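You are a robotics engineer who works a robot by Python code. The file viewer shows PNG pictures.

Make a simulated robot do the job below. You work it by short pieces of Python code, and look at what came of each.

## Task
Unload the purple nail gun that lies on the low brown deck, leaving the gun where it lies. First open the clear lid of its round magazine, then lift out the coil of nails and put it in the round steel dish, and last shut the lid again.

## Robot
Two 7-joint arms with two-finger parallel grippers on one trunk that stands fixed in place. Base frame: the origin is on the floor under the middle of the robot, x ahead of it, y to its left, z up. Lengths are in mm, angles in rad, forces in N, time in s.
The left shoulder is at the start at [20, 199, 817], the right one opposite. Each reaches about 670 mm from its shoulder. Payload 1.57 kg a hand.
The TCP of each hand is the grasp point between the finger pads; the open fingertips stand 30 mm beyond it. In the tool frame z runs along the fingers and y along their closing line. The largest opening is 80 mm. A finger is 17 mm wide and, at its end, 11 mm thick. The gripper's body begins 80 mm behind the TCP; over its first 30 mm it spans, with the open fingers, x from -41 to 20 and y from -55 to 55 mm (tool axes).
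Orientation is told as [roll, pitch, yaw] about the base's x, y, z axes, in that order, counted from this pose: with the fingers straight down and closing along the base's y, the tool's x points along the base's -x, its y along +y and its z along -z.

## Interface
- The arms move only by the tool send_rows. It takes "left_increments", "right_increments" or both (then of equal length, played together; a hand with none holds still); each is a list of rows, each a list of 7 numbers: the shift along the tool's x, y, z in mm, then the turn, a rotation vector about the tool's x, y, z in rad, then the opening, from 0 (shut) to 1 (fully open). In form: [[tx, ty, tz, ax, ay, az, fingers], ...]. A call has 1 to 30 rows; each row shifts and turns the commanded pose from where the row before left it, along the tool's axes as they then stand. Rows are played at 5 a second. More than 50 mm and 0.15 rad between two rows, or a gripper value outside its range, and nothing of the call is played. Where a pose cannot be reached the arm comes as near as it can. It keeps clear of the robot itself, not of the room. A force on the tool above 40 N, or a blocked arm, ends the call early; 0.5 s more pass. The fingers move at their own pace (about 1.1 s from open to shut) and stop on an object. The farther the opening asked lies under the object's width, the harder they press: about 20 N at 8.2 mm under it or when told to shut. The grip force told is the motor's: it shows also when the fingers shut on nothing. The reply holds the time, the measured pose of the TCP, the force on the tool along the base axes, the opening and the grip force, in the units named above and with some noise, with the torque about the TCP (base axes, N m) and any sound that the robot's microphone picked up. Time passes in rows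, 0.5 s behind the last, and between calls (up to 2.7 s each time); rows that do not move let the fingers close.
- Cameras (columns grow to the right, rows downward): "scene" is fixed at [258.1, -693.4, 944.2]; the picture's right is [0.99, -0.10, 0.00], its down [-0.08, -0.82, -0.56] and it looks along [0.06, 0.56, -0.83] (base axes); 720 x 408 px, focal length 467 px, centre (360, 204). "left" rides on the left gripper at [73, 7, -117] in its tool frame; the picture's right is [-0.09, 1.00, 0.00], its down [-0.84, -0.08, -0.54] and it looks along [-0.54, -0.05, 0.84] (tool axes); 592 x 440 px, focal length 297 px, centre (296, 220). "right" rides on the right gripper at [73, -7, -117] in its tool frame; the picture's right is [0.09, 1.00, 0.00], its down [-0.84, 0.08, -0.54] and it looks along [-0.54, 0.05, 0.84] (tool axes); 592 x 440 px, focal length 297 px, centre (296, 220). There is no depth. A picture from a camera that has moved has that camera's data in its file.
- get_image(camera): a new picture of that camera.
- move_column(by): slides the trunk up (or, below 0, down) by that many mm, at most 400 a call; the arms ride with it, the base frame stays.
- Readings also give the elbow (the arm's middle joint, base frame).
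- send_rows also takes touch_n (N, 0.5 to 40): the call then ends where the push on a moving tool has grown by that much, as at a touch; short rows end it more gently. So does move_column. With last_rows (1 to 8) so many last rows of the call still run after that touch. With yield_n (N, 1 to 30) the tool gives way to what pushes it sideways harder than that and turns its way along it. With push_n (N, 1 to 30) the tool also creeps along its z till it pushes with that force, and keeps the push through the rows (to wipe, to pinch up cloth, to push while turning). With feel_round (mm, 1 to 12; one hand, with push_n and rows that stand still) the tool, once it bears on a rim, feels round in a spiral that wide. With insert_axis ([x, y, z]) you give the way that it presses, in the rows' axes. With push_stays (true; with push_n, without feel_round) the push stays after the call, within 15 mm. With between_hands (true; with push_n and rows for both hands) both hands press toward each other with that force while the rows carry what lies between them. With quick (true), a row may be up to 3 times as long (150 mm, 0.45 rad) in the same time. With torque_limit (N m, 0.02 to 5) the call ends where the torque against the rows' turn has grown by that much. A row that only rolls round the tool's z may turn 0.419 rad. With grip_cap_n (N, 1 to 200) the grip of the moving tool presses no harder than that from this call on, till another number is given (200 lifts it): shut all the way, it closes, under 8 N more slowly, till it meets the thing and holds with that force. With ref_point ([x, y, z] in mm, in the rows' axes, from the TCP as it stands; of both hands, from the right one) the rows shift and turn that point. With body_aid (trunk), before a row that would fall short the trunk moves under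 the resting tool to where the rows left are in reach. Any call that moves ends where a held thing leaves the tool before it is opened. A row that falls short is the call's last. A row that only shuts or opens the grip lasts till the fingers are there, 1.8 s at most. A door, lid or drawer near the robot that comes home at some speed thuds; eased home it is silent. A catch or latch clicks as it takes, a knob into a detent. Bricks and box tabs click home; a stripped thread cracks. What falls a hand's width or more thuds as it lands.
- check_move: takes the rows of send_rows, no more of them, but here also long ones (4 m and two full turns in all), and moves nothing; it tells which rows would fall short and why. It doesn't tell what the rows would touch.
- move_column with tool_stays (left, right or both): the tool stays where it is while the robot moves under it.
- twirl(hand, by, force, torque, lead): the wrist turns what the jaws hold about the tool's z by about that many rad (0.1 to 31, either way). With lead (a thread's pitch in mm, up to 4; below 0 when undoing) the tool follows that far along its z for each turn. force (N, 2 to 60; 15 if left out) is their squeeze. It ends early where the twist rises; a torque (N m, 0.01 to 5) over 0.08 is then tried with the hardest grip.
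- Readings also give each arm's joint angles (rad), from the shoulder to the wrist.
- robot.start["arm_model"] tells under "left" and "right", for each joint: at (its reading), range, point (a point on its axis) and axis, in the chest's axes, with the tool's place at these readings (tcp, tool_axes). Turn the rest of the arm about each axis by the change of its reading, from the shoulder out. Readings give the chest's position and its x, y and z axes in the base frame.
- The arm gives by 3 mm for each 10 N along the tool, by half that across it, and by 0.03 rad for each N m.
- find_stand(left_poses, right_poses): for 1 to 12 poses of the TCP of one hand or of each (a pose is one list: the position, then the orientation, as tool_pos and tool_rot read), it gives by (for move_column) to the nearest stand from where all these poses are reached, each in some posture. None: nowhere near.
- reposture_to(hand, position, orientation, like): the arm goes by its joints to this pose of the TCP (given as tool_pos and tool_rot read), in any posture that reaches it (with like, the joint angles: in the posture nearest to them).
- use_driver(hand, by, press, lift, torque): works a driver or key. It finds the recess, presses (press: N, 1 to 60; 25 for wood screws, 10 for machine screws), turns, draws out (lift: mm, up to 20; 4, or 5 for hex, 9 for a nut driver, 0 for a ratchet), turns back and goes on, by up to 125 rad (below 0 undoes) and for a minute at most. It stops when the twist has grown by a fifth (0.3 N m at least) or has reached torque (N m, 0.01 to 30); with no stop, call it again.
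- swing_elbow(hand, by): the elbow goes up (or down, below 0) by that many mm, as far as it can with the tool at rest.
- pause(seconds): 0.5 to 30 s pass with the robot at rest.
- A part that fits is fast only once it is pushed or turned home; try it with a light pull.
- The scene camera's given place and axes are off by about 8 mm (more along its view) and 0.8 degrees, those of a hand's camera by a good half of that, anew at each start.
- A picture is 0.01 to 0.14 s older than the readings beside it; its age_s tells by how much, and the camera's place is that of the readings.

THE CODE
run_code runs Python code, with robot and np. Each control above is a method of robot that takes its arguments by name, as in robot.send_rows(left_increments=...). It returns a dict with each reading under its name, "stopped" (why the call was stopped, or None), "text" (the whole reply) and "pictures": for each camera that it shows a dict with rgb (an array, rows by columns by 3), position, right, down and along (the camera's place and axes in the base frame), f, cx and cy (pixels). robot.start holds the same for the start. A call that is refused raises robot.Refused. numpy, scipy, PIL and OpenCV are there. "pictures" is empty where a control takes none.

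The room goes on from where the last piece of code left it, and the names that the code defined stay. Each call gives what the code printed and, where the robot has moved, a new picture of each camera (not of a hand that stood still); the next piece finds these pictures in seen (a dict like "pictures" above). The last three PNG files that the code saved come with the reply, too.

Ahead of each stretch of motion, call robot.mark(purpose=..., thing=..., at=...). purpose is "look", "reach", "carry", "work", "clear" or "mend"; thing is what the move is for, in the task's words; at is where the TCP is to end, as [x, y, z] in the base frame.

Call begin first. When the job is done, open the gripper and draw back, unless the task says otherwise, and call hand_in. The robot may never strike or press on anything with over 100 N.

Request:
begin()

```text
The code runs in /workdir/runs/start0.
time_s: 0.0
left_tool_pos: [241.1, -9.4, 533.7]
left_tool_rot: [0.0, -0.002, -0.001]
left_contact_force: [0.1, 0.5, 0.2]
left_ft_torque: [-0.01, -0.02, -0.02]
left_opening: 79.9
left_grip_force: 0.1
left_joint angles: [0.841, 0.084, -1.182, 1.887, 0.906, -2.011, 1.499]
left_elbow: [205.0, 195.3, 663.8]
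right_tool_pos: [114.6, -485.1, 433.3]
right_tool_rot: [0.0, 0.001, 0.001]
right_contact_force: [-0.2, 0.0, 0.0]
right_ft_torque: [-0.01, -0.02, 0.02]
right_opening: 79.8
right_grip_force: 0.1
right_joint angles: [-0.665, 0.7, 0.749, 1.667, 0.915, -1.522, -0.475]
right_elbow: [-70.1, -366.8, 668.8]
trunk travel left (down, up): [-192.0, 1048.0]
chest position: [0.3, 0.8, 817.3]
chest axes: [[1.0, 0.0, 0.0], [0.0, 1.0, 0.0], [0.0, 0.0, 1.0]]
at 0 s; pictures: scene, right, left
```

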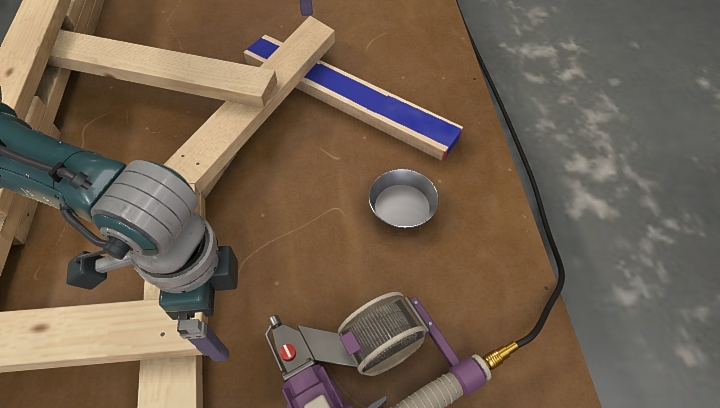

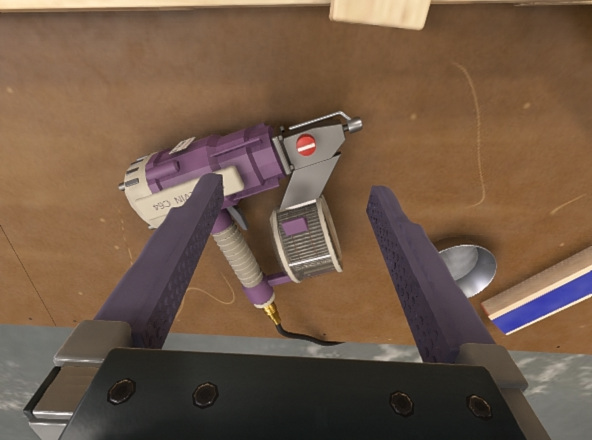

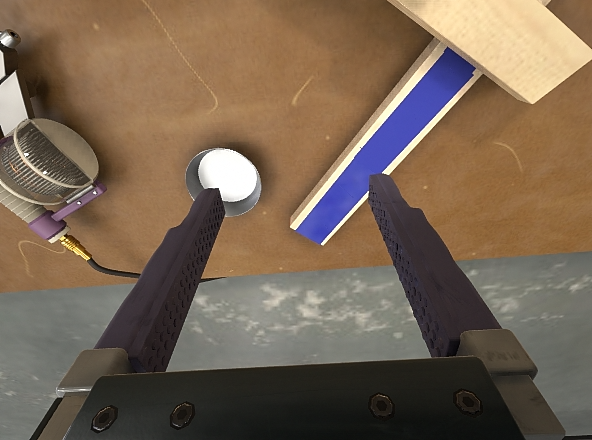

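```python
from PIL import Image
import cv2, json
print(robot.start.keys())
P=robot.start['pictures']
for k,v in P.items():
    print(k,{a:(b if a!='rgb' else b.shape) for a,b in v.items()})
print(robot.start['arm_model'])
def crop(p,box,s,name):
    im=Image.fromarray(np.asarray(p['rgb']).astype(np.uint8)).crop(box)
    im=im.resize((im.width*s,im.height*s),Image.BICUBIC); im.save(name)
crop(P['scene'],(250,270,530,408),5,'a.png')
crop(P['right'],(220,90,400,320),5,'b.png')
crop(P['left'],(0,80,280,290),4,'c.png')
```

```text
dict_keys(['stopped', 'text', 'time_s', 'left_tool_pos', 'left_tool_rot', 'left_contact_force', 'left_ft_torque', 'left_opening', 'left_grip_force', 'left_joint angles', 'left_elbow', 'right_tool_pos', 'right_tool_rot', 'right_contact_force', 'right_ft_torque', 'right_opening', 'right_grip_force', 'right_joint angles', 'right_elbow', 'trunk travel left (down, up)', 'chest position', 'chest axes', 'pictures', 'arm_model'])
scene {'position': array([ 258.1, -693.4,  944.2]), 'right': array([ 0.9949, -0.1013,  0.    ]), 'down': array([-0.0839, -0.8239, -0.5605]), 'along': array([ 0.0568,  0.5576, -0.8281]), 'f': 467.4, 'cx': 360.0, 'cy': 204.0, 'age_s': 0.126, 'rgb': (408, 720, 3)}
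right {'position': array([  42.6, -492.5,  548.8]), 'right': array([-9.250e-02,  9.957e-01,  9.000e-04]), 'down': array([0.8368, 0.0772, 0.5421]), 'along': array([ 0.5397,  0.0508, -0.8403]), 'f': 297.2, 'cx': 296.0, 'cy': 220.0, 'age_s': 0.05, 'rgb': (440, 592, 3)}
left {'position': array([167.2,  -4.2, 649.9]), 'right': array([ 9.360e-02,  9.956e-01, -2.000e-04]), 'down': array([ 0.8368, -0.0786,  0.5418]), 'along': array([ 0.5394, -0.0509, -0.8405]), 'f': 297.2, 'cx': 296.0, 'cy': 220.0, 'age_s': 0.03, 'rgb': (440, 592, 3)}
{'left': {'at': [0.84195, 0.0843, -1.18194, 1.8867, 0.90513, -2.0101, 1.49871], 'range': [[-1.15192, 2.96706], [-0.40143, 2.56563], [-2.56563, 2.56563], [0.03491, 2.51327], [-2.86234, 2.86234], [-2.00713, 2.00713], [-3.00197, 3.00197]], 'point': [[20.0, 137.8, 0.0], [20.0, 198.9, 0.0], [73.3, 205.0, -47.6], [205.9, 194.9, -152.7], [231.5, 125.7, -137.3], [241.2, -9.8, -73.3], [241.2, -9.8, -128.3]], 'axis': [[0.0, -1.0, 0.0], [0.666, 0.0, 0.7459], [-0.7433, -0.0842, 0.6637], [-0.5925, -0.3779, -0.7115], [-0.0644, 0.9026, -0.4257], [-0.9975, -0.071, 0.0003], [0.0003, 0.0005, 1.0]], 'slides': [False, False, False, False, False, False, False], 'tcp': [241.1, -9.9, -283.3], 'tool_axes': [[-1.0, 0.0009, 0.0003], [0.0009, 1.0, -0.0005], [-0.0003, -0.0005, -1.0]]}, 'right': {'at': [-0.66445, 0.69918, 0.74805, 1.66627, 0.91385, -1.5214, -0.47508], 'range': [[-1.15192, 2.96706], [-0.40143, 2.56563], [-2.56563, 2.56563], [0.03491, 2.51327], [-2.86234, 2.86234], [-2.00713, 2.00713], [-3.00197, 3.00197]], 'point': [[20.0, -137.8, 0.0], [20.0, -198.9, 0.0], [-13.9, -245.1, -43.2], [-70.7, -366.5, -146.9], [-18.1, -416.9, -166.4], [115.2, -485.5, -173.8], [115.2, -485.5, -228.8]], 'axis': [[0.0, -1.0, 0.0], [-0.7872, 0.0, 0.6167], [-0.472, -0.6436, -0.6025], [-0.2446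, -0.561, 0.7909], [0.8882, -0.4569, -0.0494], [-0.4574, -0.8893, 0.0], [0.0, 0.0, -1.0]], 'slides': [False, False, False, False, False, False, False], 'tcp': [115.2, -485.5, -383.8], 'tool_axes': [[-1.0, 0.0, 0.0], [0.0, 1.0, 0.0], [0.0, 0.0, -1.0]]}}
at 0 s; pictures: a.png, b.png, c.png
```

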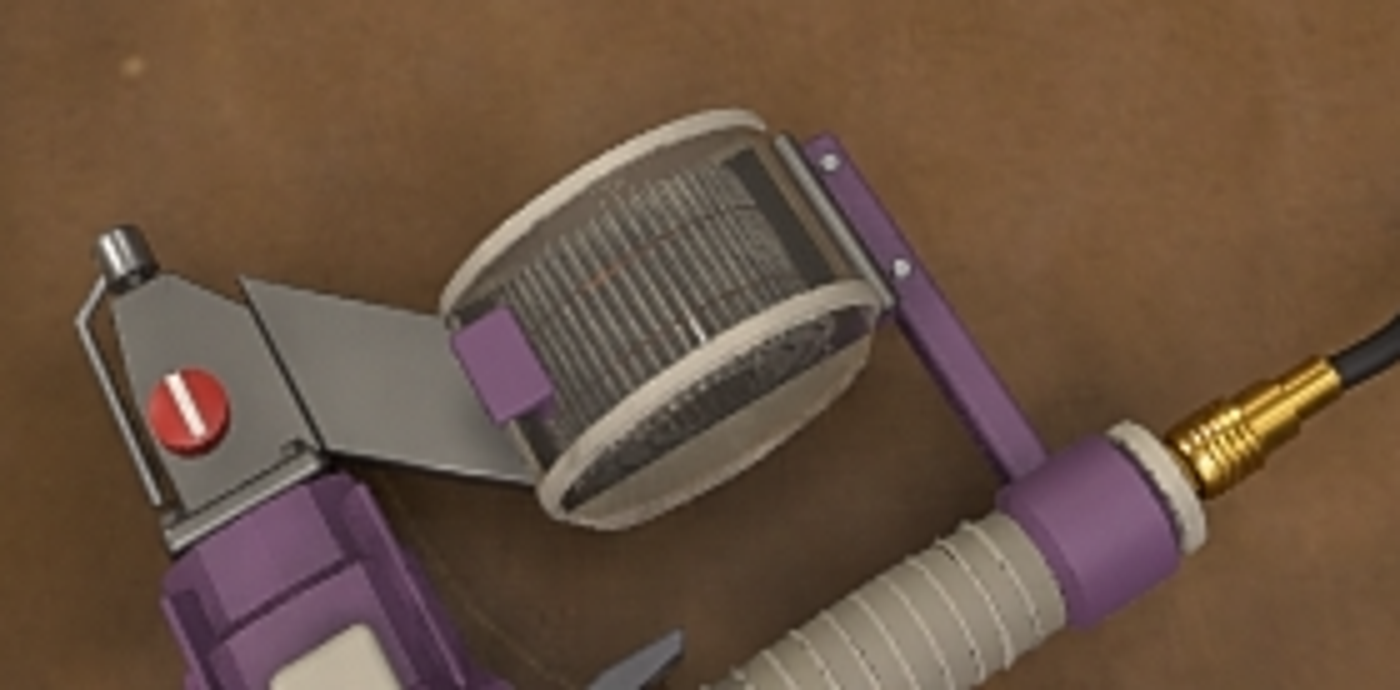

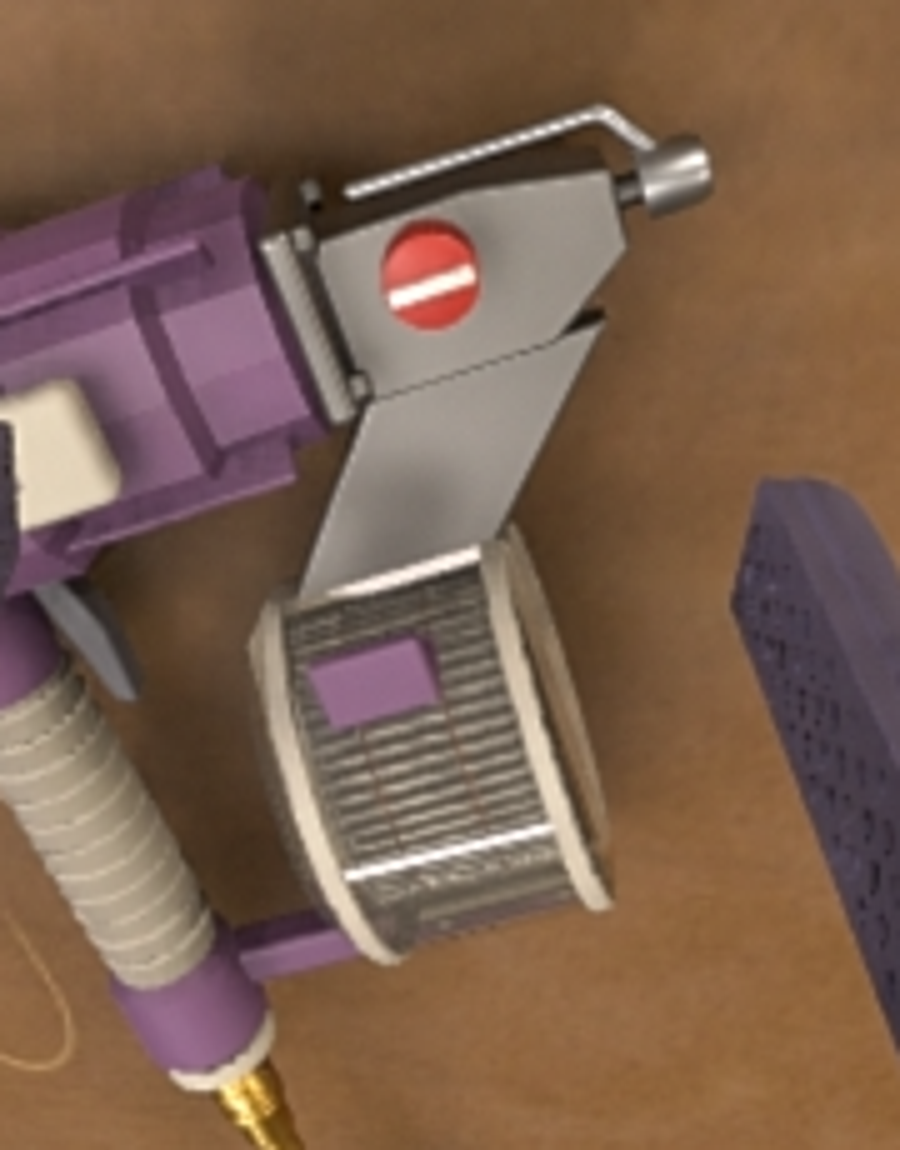

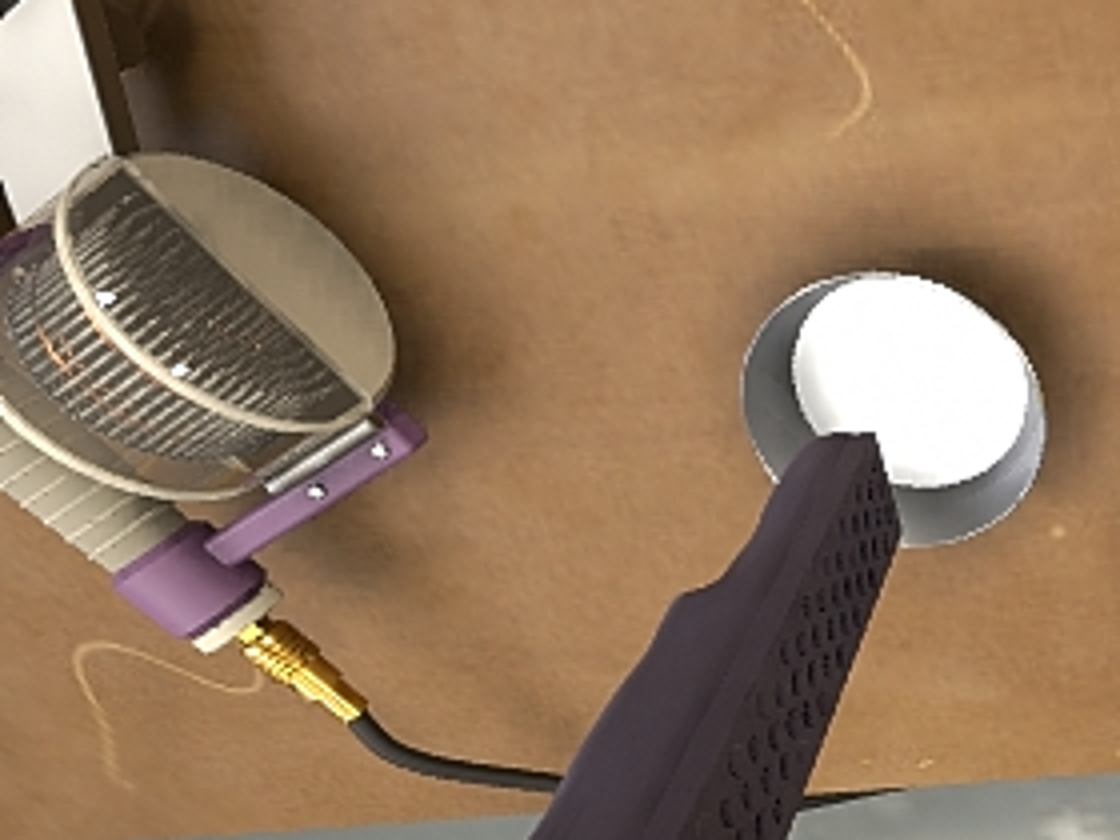

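```python
def ray(p,u,v):
    d=np.array(p['along'])+np.array(p['right'])*(u-p['cx'])/p['f']+np.array(p['down'])*(v-p['cy'])/p['f']
    return np.array(p['position'],float),d/np.linalg.norm(d)
def tri(obs):
    A=np.zeros((3,3));b=np.zeros(3);rs=[]
    for p,u,v in obs:
        o,d=ray(p,u,v);M=np.eye(3)-np.outer(d,d);A+=M;b+=M@o;rs.append((o,M))
    x=np.linalg.solve(A,b)
    return x.round(1),[round(float(np.linalg.norm(M@(x-o))),1) for o,M in rs]
def proj(p,X):
    d=np.asarray(X,float)-np.array(p['position'])
    z=d@np.array(p['along'])
    return np.stack([p['cx']+p['f']*(d@np.array(p['right']))/z,p['cy']+p['f']*(d@np.array(p['down']))/z],-1)
def onz(p,u,v,z):
    o,d=ray(p,u,v);return (o+d*(z-o[2])/d[2]).round(1)
def avg(cam,n=6):
    ps=[robot.get_image(camera=cam) for i in range(n)]
    ps=[q['pictures'][cam] if 'pictures' in q else q for q in ps]
    p=dict(ps[-1]);p['rgb']=np.mean([np.asarray(q['rgb'],float) for q in ps],0).round().astype(np.uint8)
    for k in ['position','right','down','along']: p[k]=np.mean([q[k] for q in ps],0)
    return p
S,R,L=P['scene'],P['right'],P['left']
s=lambda x,y:(S,250+x/5,270+y/5)
r=lambda x,y:(R,220+x/5,90+y/5)
l=lambda x,y:(L,x/4,80+y/4)
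print('red',tri([s(189,410),r(431,280)]))
print('nose',tri([s(120,240),r(700,170)]))
print('tab',tri([s(503,365),r(372,688)]))
print('tab corners',tri([s(453,338),r(415,645)]),tri([s(503,306),r(436,703)]),tri([s(553,390),r(335,728)]),tri([s(503,423),r(310,672)]))
print('screw1',tri([s(829,161),l(379,451)]))
print('screw2',tri([s(902,268),l(316,491)]))
print('hinge end1',tri([s(783,139),l(373,425)]))
print('hinge end2',tri([s(889,305),l(268,487)]))
print('brass end',tri([s(1335,372),l(358,712)]))
print('dish',tri([(S,403.5,198.5),l(894,408)]))
S0=avg('scene');R0=avg('right');L0=avg('left')
crop(S0,(320,280,450,390),9,'a.png')
crop(R0,(255,180,365,300),9,'b.png')
crop(L0,(0,105,120,225),9,'c.png')
```

```text
red (array([ 164.1, -464.7,  194.6]), [4.5, 4.5])
nose (array([ 138.4, -397.1,  168.1]), [5.5, 5.5])
tab (array([ 265.2, -470. ,  224.7]), [4.3, 4.3])
tab corners (array([ 250.5, -460.1,  224.9]), [4.3, 4.3]) (array([ 266.9, -452.6,  226.9]), [4.5, 4.5]) (array([ 279.8, -478.9,  223.6]), [4.2, 4.2]) (array([ 263.5, -486.8,  221.9]), [4.2, 4.2])
screw1 (array([ 384.6, -390. ,  171.5]), [2.6, 2.6])
screw2 (array([ 402.9, -430. ,  169.8]), [2.8, 2.8])
hinge end1 (array([ 369.3, -382.4,  176.9]), [2.4, 2.4])
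hinge end2 (array([ 395.1, -444.5,  176.9]), [2.6, 2.6])
brass end (array([ 539.4, -479.1,  164. ]), [5.0, 5.0])
dish (array([ 397.4, -158.5,  152.5]), [5.8, 5.8])
at 0 s; pictures: a.png, b.png, c.png
```

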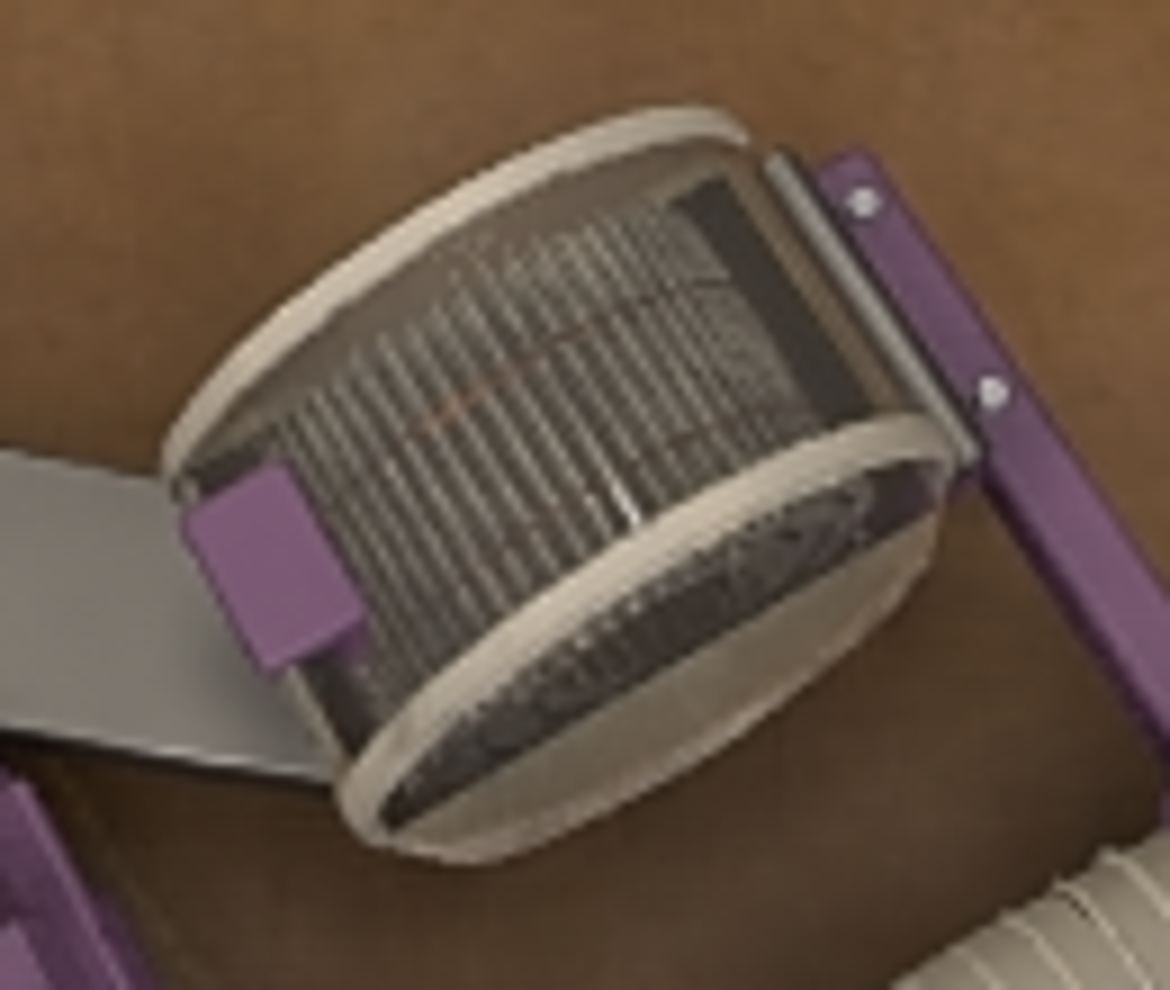

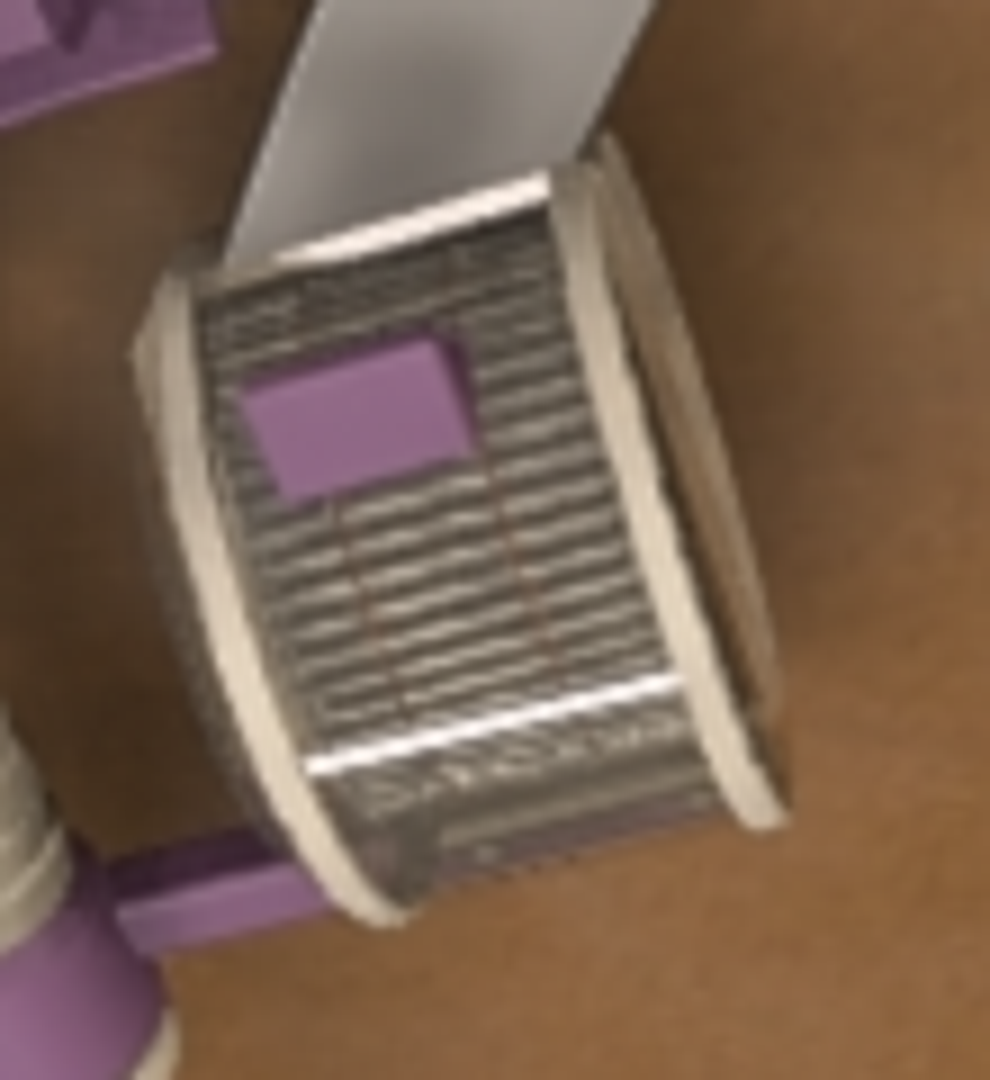

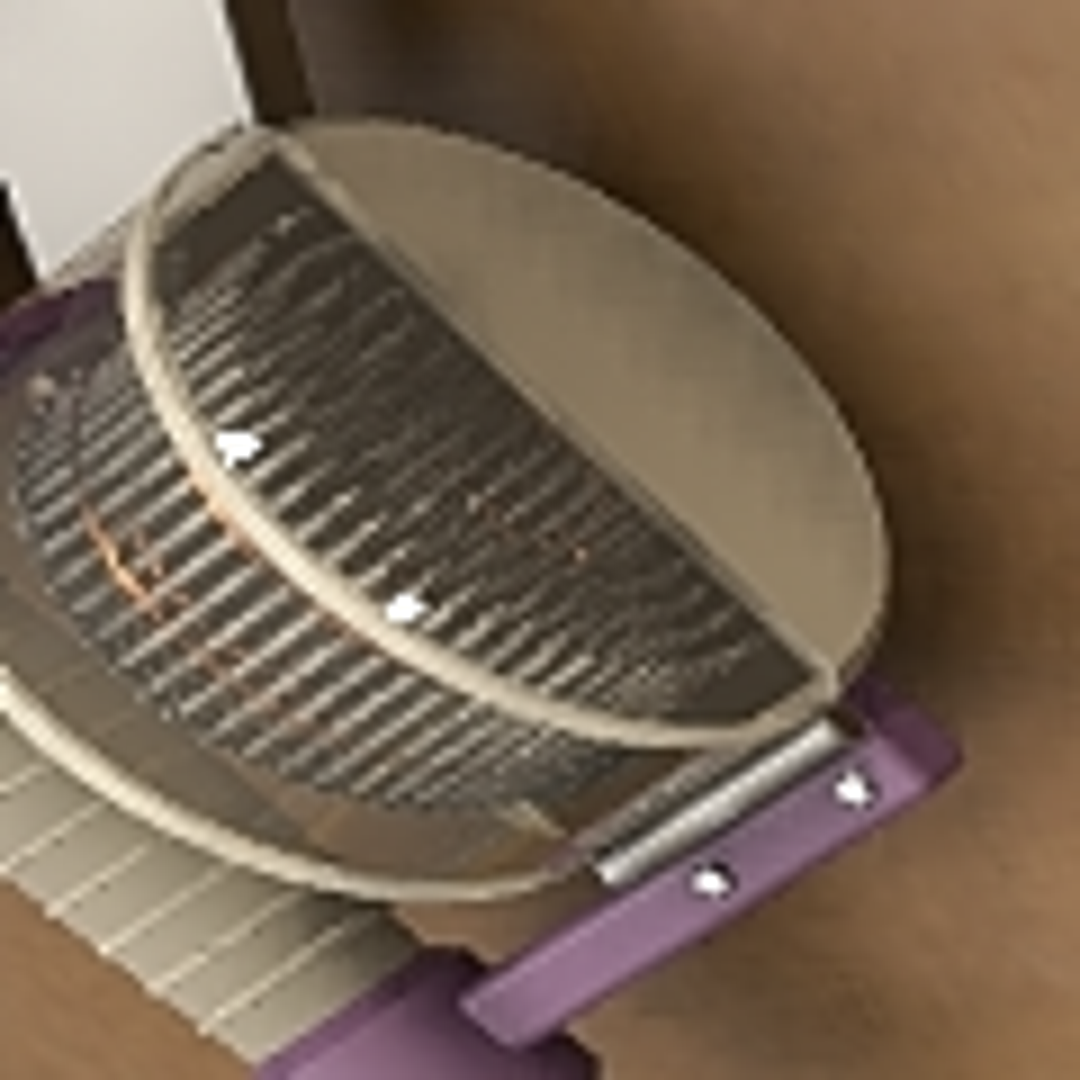

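```python
crop(S0,(0,0,720,408),2,'a.png')
crop(R0,(0,0,592,440),2,'b.png')
crop(L0,(0,0,592,440),2,'c.png')
```

```text
at 0 s; pictures: a.png, b.png, c.png
```

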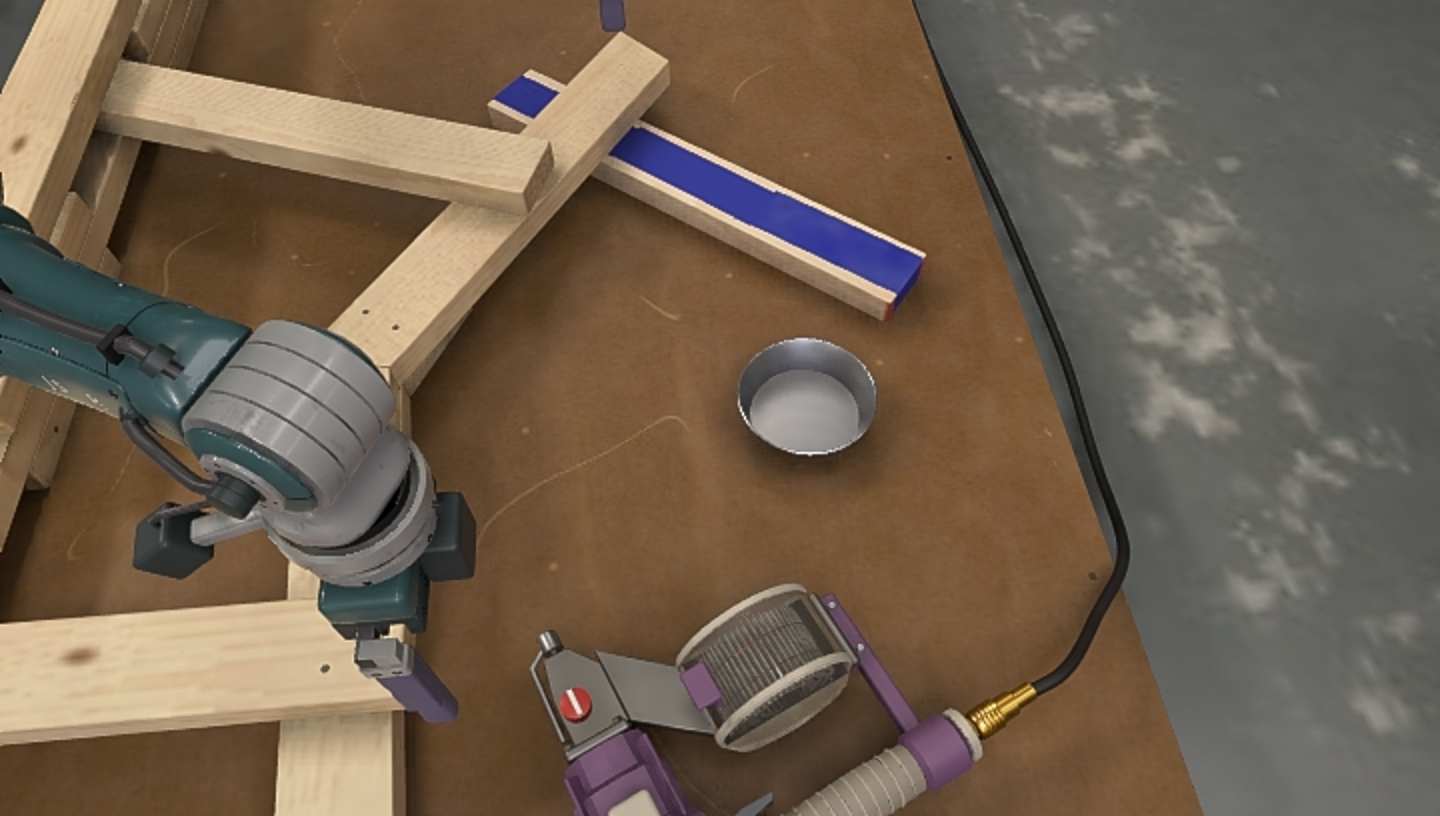

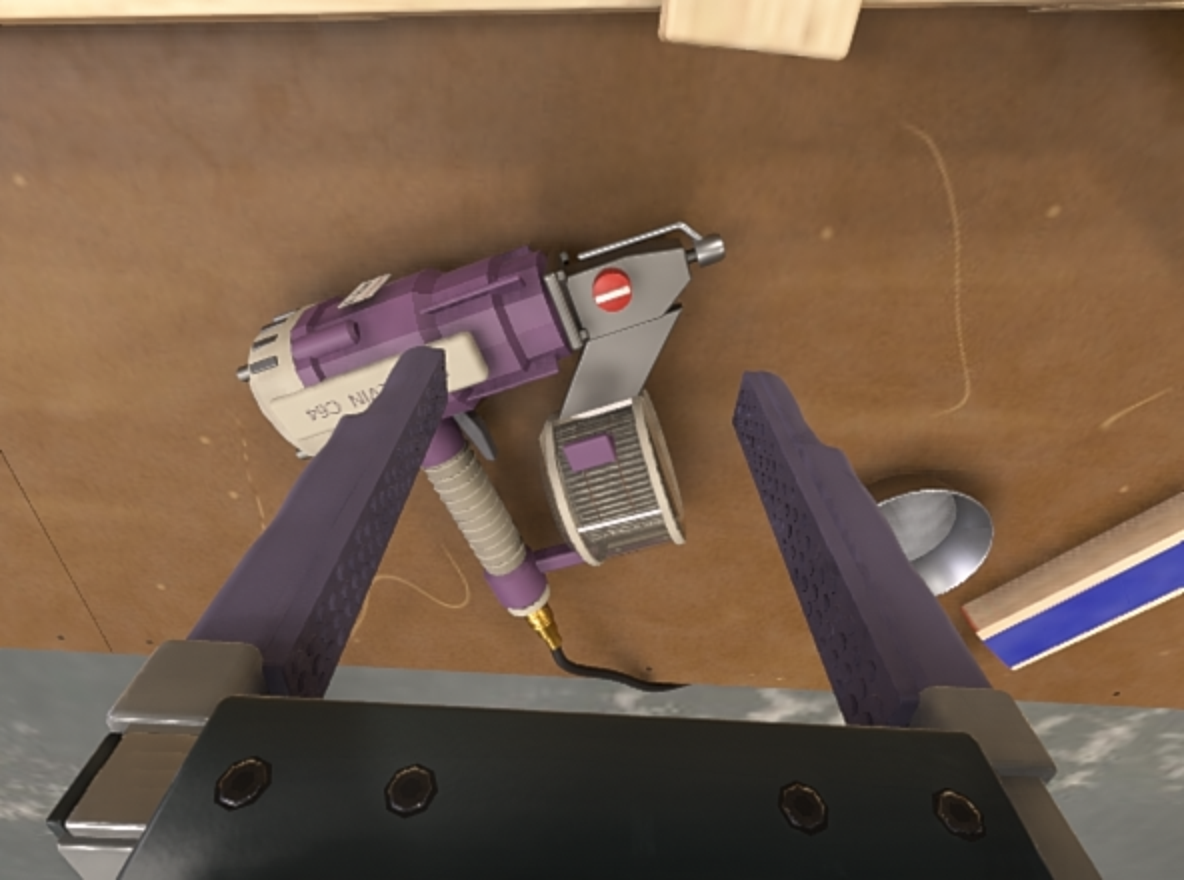

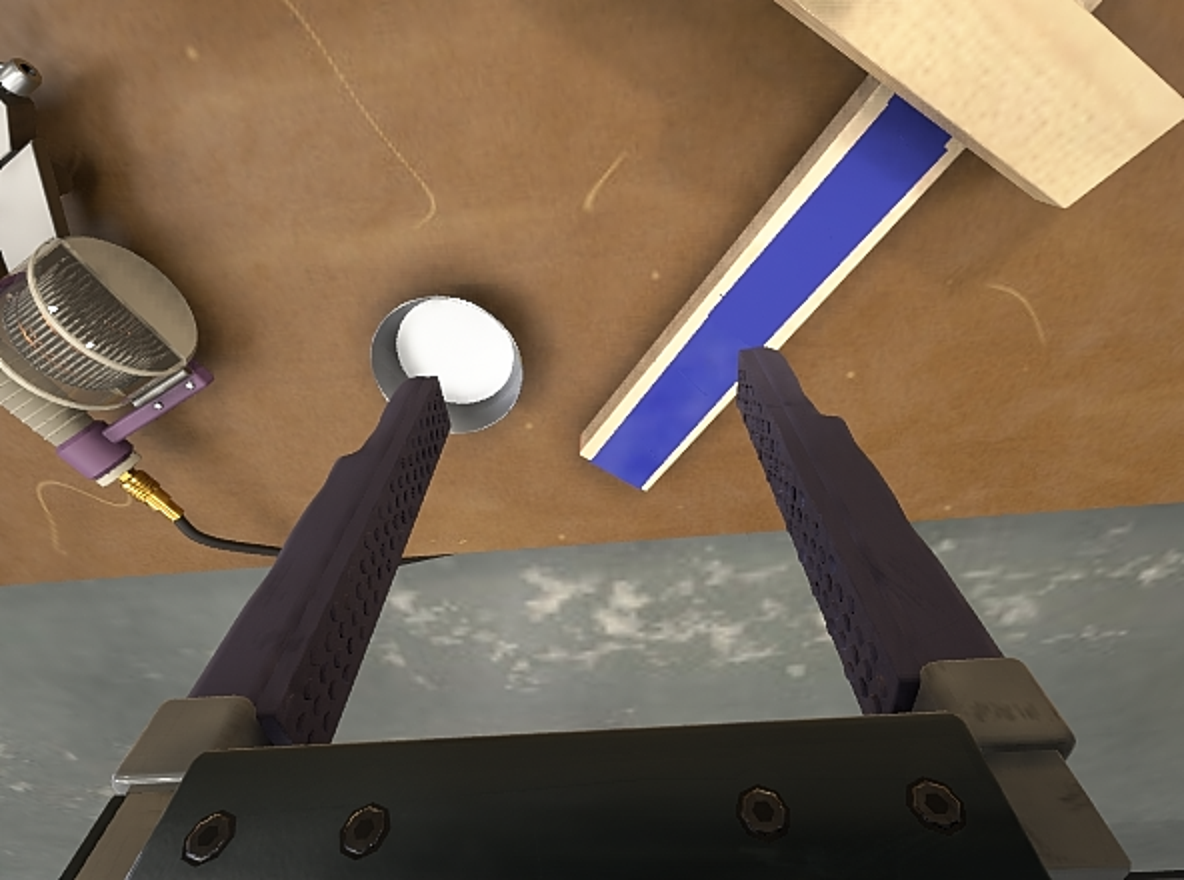

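```python
from scipy.optimize import least_squares
from scipy.spatial.transform import Rotation as Rot
cams={'S':S0,'R':R0,'L':L0}
h=lambda c,x,y:(c,x/2,y/2)
ss=lambda x,y:('S',250+x/5,270+y/5); rr=lambda x,y:('R',220+x/5,90+y/5); ll=lambda x,y:('L',x/4,80+y/4)
s9=lambda x,y:('S',320+x/9,280+y/9); r9=lambda x,y:('R',255+x/9,180+y/9); l9=lambda x,y:('L',x/9,105+y/9)
pts={
'd_spot1':[h('S',553,567),h('R',826,233),h('L',192,52)],
'd_spot2':[h('S',525,430),h('R',1053,211)],
'd_spot3':[h('S',688,257),h('L',655,274)][:1]+[],
'd_spot4':[h('S',880,363),h('L',529,426)],
'd_spot5':[h('S',806,155),h('L',850,374)],
'd_scr1':[h('S',680,317),h('R',1104,426),h('L',587,209)],
'd_scr2':[h('S',641,296),h('R',1170,390),h('L',625,154)],
'blk1':[h('S',889,305),h('R',985,639),h('L',590,459)],
'blk2':[h('S',925,256),h('R',1013,669),h('L',646,490)],
'plank1':[h('S',669,62),h('L',1066,207)],
'red':[ss(189,410),rr(431,280)],
'tabA':[s9(183,517),r9(432,340)],'tabB':[s9(277,462),r9(472,455)],'tabC':[s9(365,612),r9(287,503)],'tabD':[s9(270,675),r9(243,388)],
'screw1':[s9(863,203),l9(853,790)],'screw2':[s9(993,393),l9(710,882)],
'h1':[s9(778,160),l9(832,730)],'h2':[s9(970,460),l9(605,872)],
'brass':[ss(1335,372),ll(358,712),h('R',556,648)],
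'platecorner':[ss(241,277),rr(603,321),h('L',33,141)],
'stud':[h('S',404,708),h('R',661,38)],
}
pts={k:v for k,v in pts.items() if len(v)>1}
def corr(p,x):
    q=dict(p);Rm=Rot.from_rotvec(x[3:6]).as_matrix()
    q['position']=np.array(p['position'])+x[:3]
    for k in['right','down','along']:q[k]=Rm@np.array(p[k])
    return q
names=[k for k in pts if k!='stud']
X0=np.array([tri([(cams[c],u,v) for c,u,v in pts[k]])[0] for k in names])
def res(x):
    cc={c:corr(cams[c],x[6*i:6*i+6]) for i,c in enumerate('SRL')}
    X=x[19:].reshape(-1,3);out=[]
    for k,Xi in zip(names,X):
        for c,u,v in pts[k]: out+=list((proj(cc[c],Xi)-[u,v])/0.6)
        if k.startswith('d_'): out.append((Xi[2]-x[18])/0.5)
    for i,(a,b) in enumerate([(6,.009),(3,.005),(3,.005)]):
        out+=list(x[6*i:6*i+3]/a)+list(x[6*i+3:6*i+6]/b)
    return np.array(out)
sol=least_squares(res,np.r_[np.zeros(18),110,X0.ravel()],loss='soft_l1',x_scale='jac')
print(sol.cost,sol.x[:18].reshape(3,6).round(4),sol.x[18])
CC={c:corr(cams[c],sol.x[6*i:6*i+6]) for i,c in enumerate('SRL')}
for k in pts: print(k,tri([(CC[c],u,v) for c,u,v in pts[k]]))
for c,tp in (('R',robot.start['right_tool_pos']),('L',robot.start['left_tool_pos'])):
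    for dy in(-40,40):
        X=np.array(tp)+[0,dy,-30]
        print(c,dy,proj(cams[c],X)*2,proj(CC[c],X)*2,proj(S0,X)*2,proj(CC['S'],X)*2)
```

```text
17.530399812672883 [[-1.2555e+00  1.6324e+00 -3.1152e+00 -1.6800e-02 -3.1000e-03  3.5000e-03]
 [ 9.7480e-01 -1.4317e+00  2.0260e-01  6.0000e-04  2.7000e-03 -7.3000e-03]
 [-6.3350e-01  9.4150e-01  4.9560e-01 -1.0000e-03 -1.1000e-03  2.1000e-03]] 100.47212104955595
d_spot1 (array([ 135.9, -312.8,  100. ]), [0.1, 0.3, 0.3])
d_spot2 (array([ 107. , -154.7,  101.1]), [0.4, 0.4])
d_spot4 (array([ 497. , -102.9,   99.8]), [0.4, 0.4])
d_spot5 (array([464.2, 234.8, 101.4]), [0.5, 0.5])
d_scr1 (array([279.3, -17.8,  99.9]), [1.9, 1.5, 0.9])
d_scr2 (array([238.1,  17.4, 101. ]), [0.2, 0.1, 0.1])
blk1 (array([517.7, -41.2, 134.8]), [7.7, 3.7, 4.3])
blk2 (array([568.7,  18.4, 134.2]), [0.4, 0.4, 0.2])
plank1 (array([296.4, 348.7, 170.9]), [0.1, 0.1])
red (array([ 165.9, -470.2,  182.5]), [0.3, 0.3])
tabA (array([ 251.6, -466.1,  217. ]), [0.3, 0.3])
tabB (array([ 268.7, -458.8,  220.8]), [0.1, 0.1])
tabC (array([ 281.4, -485.6,  218.6]), [0.0, 0.0])
tabD (array([ 264.4, -493.4,  213.8]), [0.1, 0.1])
screw1 (array([ 388.1, -399.3,  160.1]), [0.2, 0.2])
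screw2 (array([ 406.4, -439.2,  160.1]), [0.0, 0.0])
h1 (array([ 371.7, -391.7,  167. ]), [0.0, 0.0])
h2 (array([ 398.6, -453.6,  167. ]), [0.2, 0.2])
brass (array([ 544.2, -487.2,  156.6]), [1.3, 2.5, 1.3])
platecorner (array([ 181.2, -420.8,  160.7]), [0.2, 0.5, 0.3])
stud (array([  30.9, -460.3,  185.8]), [1.3, 1.3])
R -40 [445.69506931 361.19194429] [452.66185047 360.56453145] [440.0274433  717.28911064] [438.47534809 700.12721826]
R 40 [738.86524257 385.5990321 ] [746.29506801 383.03277205] [448.52488677 586.86949197] [447.03995523 569.89179285]
L -40 [454.94640432 390.23149028] [452.33762385 390.64737061] [613.77014839  42.99949027] [614.6053008   22.15888837]
L 40 [745.58609145 365.75357934] [741.55369226 366.97507392] [610.07390984 -16.06463711] [611.00665211 -37.91555616]
at 0 s; pictures: none, as the robot has not moved
```

```python
rimP=[s9(172,470),s9(215,385),s9(300,310),s9(400,240),s9(500,180),s9(600,138),s9(680,120),s9(735,130),
      r9(575,200),r9(600,340),r9(640,490),r9(690,650),r9(730,760),r9(765,815),
      l9(135,270),l9(160,400),l9(250,530),l9(400,650),l9(560,722),l9(700,738),l9(170,180)]
rimM=[s9(358,810),s9(410,730),s9(500,648),s9(600,577),s9(700,515),s9(800,463),s9(890,437),s9(935,445),
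      r9(175,320),r9(190,470),r9(235,620),r9(290,780),r9(340,870),r9(385,915),
      l9(5,695),l9(150,808),l9(300,872),l9(450,892),l9(540,878)]
def frame(yaw): return np.array([np.cos(yaw),np.sin(yaw),0]),np.array([-np.sin(yaw),np.cos(yaw),0])
Z=np.array([0,0,1.])
def circ(x,sg,t=np.linspace(-.1,np.pi+.1,1500)):
    u,a=frame(x[3]);return x[:3]+sg*x[5]/2*a+x[4]*(np.outer(np.cos(t),u)+np.outer(np.sin(t),Z))
def res2(x):
    o=[]
    for sg,pp in((1,rimP),(-1,rimM)):
        C=circ(x,sg);pr={c:proj(CC[c],C) for c in 'SRL'}
        for c,u,v in pp:o.append(np.linalg.norm(pr[c]-[u,v],axis=1).min())
    return o
m=least_squares(res2,[325,-448,160,.41,61,70],x_scale=[1,1,1,.01,1,1],diff_step=1e-4);print(m.x.round(3),np.round(m.fun,1))
U,A=frame(m.x[3]);Cm=m.x[:3]
loc=lambda X:np.array([(X-Cm)@U,(X-Cm)@A,X[2]-Cm[2]]).round(1)
for k in ['tabA','tabB','tabC','tabD','h1','h2','screw1','screw2','red','platecorner']:print(k,loc(tri([(CC[c],u,v) for c,u,v in pts[k]])[0]))
# dish
drim=[h('S',738,398),h('S',806,338),h('S',877,398),h('S',810,455),h('S',757,357),h('S',858,357),h('S',760,440),h('S',858,438),
      h('L',371,352),h('L',440,296),h('L',522,372),h('L',462,433),h('L',392,312),h('L',505,415),h('R',993,528),h('R',930,489),h('R',965,580),h('R',885,500)]
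dbot=[h('S',750,412),h('S',804,370),h('S',859,412),h('L',397,340),h('L',513,360),h('L',465,402),h('L',410,377),h('L',500,390),h('R',956,510),h('R',935,551)]
def hc(c,r,z,t=np.linspace(0,2*np.pi,2000)):return np.stack([c[0]+r*np.cos(t),c[1]+r*np.sin(t),z+0*t],1)
def res3(x):
    return [np.linalg.norm(proj(CC[c],hc(x,x[2],x[3]))-[u,v],axis=1).min() for c,u,v in drim]+[np.linalg.norm(proj(CC[c],hc(x,x[4],x[5]))-[u,v],axis=1).min() for c,u,v in dbot]
dm=least_squares(res3,[400,-165,68,145,55,103],diff_step=1e-4);print('dish',dm.x.round(1),np.round(dm.fun,1))
```

```text
[ 3.21286e+02 -4.48292e+02  1.66437e+02  4.23000e-01  6.28770e+01
  6.76940e+01] [0.2 0.8 0.3 0.  0.2 0.1 0.  0.1 0.5 0.1 0.2 0.2 0.2 0.7 0.1 0.5 0.7 0.7
 0.7 0.4 0.1 0.4 0.6 0.4 0.4 0.3 0.1 0.6 0.6 0.4 0.3 0.7 0.5 0.9 1.1 0.4
 0.2 0.1 0.3 0.7]
tabA [-70.9  12.3  50.6]
tabB [-52.3  12.   54.4]
tabC [-51.7 -17.7  52.2]
tabD [-70.4 -17.8  47.4]
h1 [69.2 30.9  0.6]
h2 [ 68.3 -36.5   0.6]
screw1 [81.  17.3 -6.3]
screw2 [ 81.4 -26.6  -6.3]
red [-150.7   43.7   16.1]
platecorner [-116.5   82.5   -5.7]
dish [ 403.4 -163.2   72.   138.8   57.6  103.1] [0.1 0.8 0.  0.1 0.7 1.1 1.  0.5 0.  0.1 0.9 0.  0.4 0.4 0.3 0.5 0.4 0.6
 0.3 0.1 0.4 0.1 0.1 0.8 0.5 0.4 0.4 0.8]
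at 0 s; pictures: none, as the robot has not moved
```

```python
R00=np.diag([-1.,1,-1])
def rpy2R(r): return Rot.from_euler('xyz',r).as_matrix()@R00
def R2rpy(Rm): return Rot.from_matrix(Rm@R00.T).as_euler('xyz')
YAW=0.42;U,A=frame(YAW)
def Rl(deg,yaw=None): return rpy2R([0,-np.radians(deg),YAW if yaw is None else yaw])
def rows_from(p,Rm,poses):
    out=[]
    for q,Q,g in poses:
        out.append([float(x) for x in np.r_[Rm.T@(q-p),Rot.from_matrix(Rm.T@Q).as_rotvec(),g]]);p,Rm=q,Q
    return out
def ease(n): 
    t=np.arange(1,n+1)/n; return 0.5-0.5*np.cos(np.pi*t)
def line(p,Rm,q,Q,n,g0,g1=None,e=None):
    g1=g0 if g1 is None else g1
    rv=Rot.from_matrix(Rm.T@Q).as_rotvec()
    return [(p+(q-p)*s,Rm@Rot.from_rotvec(rv*s).as_matrix(),g0+(g1-g0)*s) for s in (ease(n) if e is None else e)]
last=robot.start
def cur(): return np.array(last['right_tool_pos'],float),rpy2R(last['right_tool_rot'])
def show(r):
    global last;last=r
    print('\n'.join(x for x in r['text'].split('\n') if not x.startswith('left_') and not x.startswith('chest axes')))
W=lambda u,a,z:Cm+u*U+a*A+z*Z
G=W(-62,-3,46);H=W(68.7,-3,0.6)
def lidpt(X,phi): return H+Rot.from_rotvec(A*np.radians(phi)).apply(X-H)
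def pose(X,Rm): return [float(x) for x in np.r_[X,R2rpy(Rm)]]
for nm,X,th in [('tab',G,45),('60',lidpt(G,60),0),('90',lidpt(G,90),8),('100',lidpt(G,100),14),('110',lidpt(G,110),22),('120',lidpt(G,120),31),('coil',W(0,0,15),10),('dish',np.array([403,-163,170.]),10)]:
    Q=Rl(th);print(nm,X.round(),robot.find_stand(right_poses=[pose(X-21*Q[:,2],Q)])['text'])
p,Rm=cur()
pre=G-62*U+50*Z
ps=line(p,Rm,pre+190*Z,Rl(45),11,1,.7)
rows=rows_from(p,Rm,ps);print(np.abs(rows).max(0),pre)
print(robot.check_move(right_increments=rows)['text'])
```

```text
tab [ 266. -476.  212.] by: None
60 [ 361. -434.  303.] by: None
90 [ 427. -405.  298.] by: None
100 [ 447. -396.  288.] by: None
110 [ 465. -387.  274.] by: None
120 [ 481. -380.  258.] by: None
coil [ 321. -448.  181.] by: None
dish [ 403. -163.  170.] by: None
[13.08129304  5.16264703  3.31707118  0.02338264  0.11023976  0.05653061
  0.99392395] [ 209.28668609 -501.5936335   262.43745617]
every row is in reach
at 0 s; pictures: scene
```

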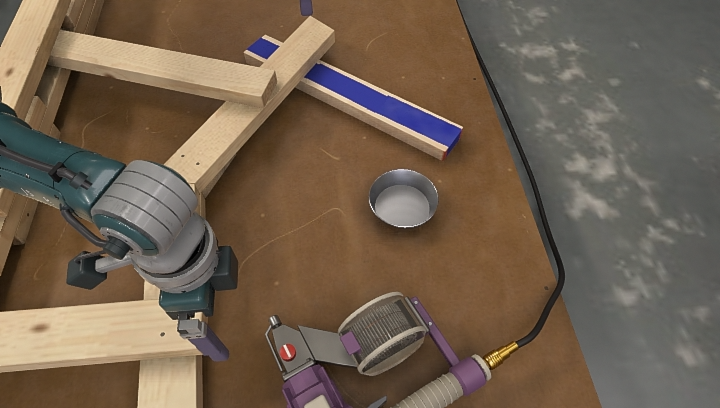

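```python
def chk(X,Q,dz=190):
    p,Rm=cur()
    return robot.check_move(right_increments=rows_from(p,Rm,[(X+dz*Z,Q,1)]))['text']
for nm,X,ths in [('tab',G,(0,20,30,45)),('60',lidpt(G,60),(0,15,30)),('90',lidpt(G,90),(8,20,35)),('110',lidpt(G,110),(22,35,50)),('coil',W(0,0,15),(0,15,30)),('dish',np.array([403,-163,170.]),(10,25))]:
    for th in ths:
        Q=Rl(th);T=X-21*Q[:,2]
        print(nm,th,np.linalg.norm(T-210*Q[:,2]-[20,-199,627]).round(),robot.find_stand(right_poses=[pose(T,Q)])['text'],'|',chk(T,Q))
```

```text
tab 0 414.0 by: None | every row is in reach
tab 20 406.0 by: None | every row is in reach
tab 30 413.0 by: None | every row is in reach
tab 45 437.0 by: None | every row is in reach
60 0 425.0 by: None | every row is in reach
60 15 399.0 by: -100.0 | every row is in reach
60 30 388.0 by: -100.0 | every row is in reach
90 8 448.0 by: None | every row is in reach
90 20 425.0 by: None | every row is in reach
90 35 411.0 by: None | every row is in reach
110 22 451.0 by: None | every row is in reach
110 35 436.0 by: None | every row is in reach
110 50 436.0 by: None | every row is in reach
coil 0 446.0 by: None | every row is in reach
coil 15 430.0 by: None | every row is in reach
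coil 30 432.0 by: None | every row is in reach
dish 10 416.0 by: None | every row is in reach
dish 25 384.0 by: None | every row is in reach
at 0 s; pictures: scene
```

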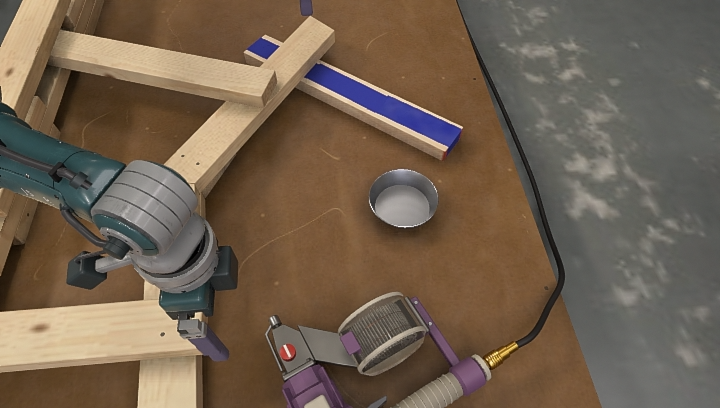

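```python
robot.mark(purpose="reach",thing="tab of the magazine's clear lid",at=[float(x) for x in pre])
p,Rm=cur()
ps=line(p,Rm,pre+188*Z,Rl(45),10,1,.7)
r=robot.send_rows(right_increments=rows_from(p,Rm,ps));show(r)
R1=avg('right',4)
if not r['stopped']:
    dz=max(-188,r['trunk travel left (down, up)'][0]+1) if 'trunk travel left (down, up)' in r else -188
    r=robot.move_column(by=dz);show(r)
R2=avg('right',4);S2=avg('scene',4);L2=avg('left',4)
crop(R1,(180,0,420,220),5,'a.png')
crop(R2,(150,60,450,320),4,'b.png')
```

```text
time_s: 2.8
right_tool_pos: [209.8, -501.7, 450.3]
right_tool_rot: [0.001, -0.792, 0.42]
right_contact_force: [0.1, 0.0, -0.3]
right_ft_torque: [-0.01, -0.01, 0.02]
right_opening: 54.9
right_grip_force: 0.1
right_joint angles: [-0.353, 0.707, 0.892, 1.014, 1.524, -1.372, -1.599]
right_elbow: [-23.2, -368.6, 655.4]
right joints allow a turn about the tool's z of: [4.538, -1.396]
trunk travel left (down, up): [-192.0, 1048.0]
chest position: [0.3, 0.8, 817.3]
time_s: 5.5
right_tool_pos: [208.2, -503.5, 262.6]
right_tool_rot: [0.003, -0.788, 0.417]
right_contact_force: [-0.4, 0.4, 0.3]
right_ft_torque: [-0.01, -0.02, -0.03]
right_opening: 54.9
right_grip_force: 0.1
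right_joint angles: [-0.354, 0.707, 0.892, 1.016, 1.524, -1.372, -1.597]
right_elbow: [-20.8, -370.8, 464.3]
trunk travel left (down, up): [-4.0, 1236.0]
chest position: [-1.1, -0.1, 629.1]
at 6 s; pictures: scene, right, left, a.png, b.png
```

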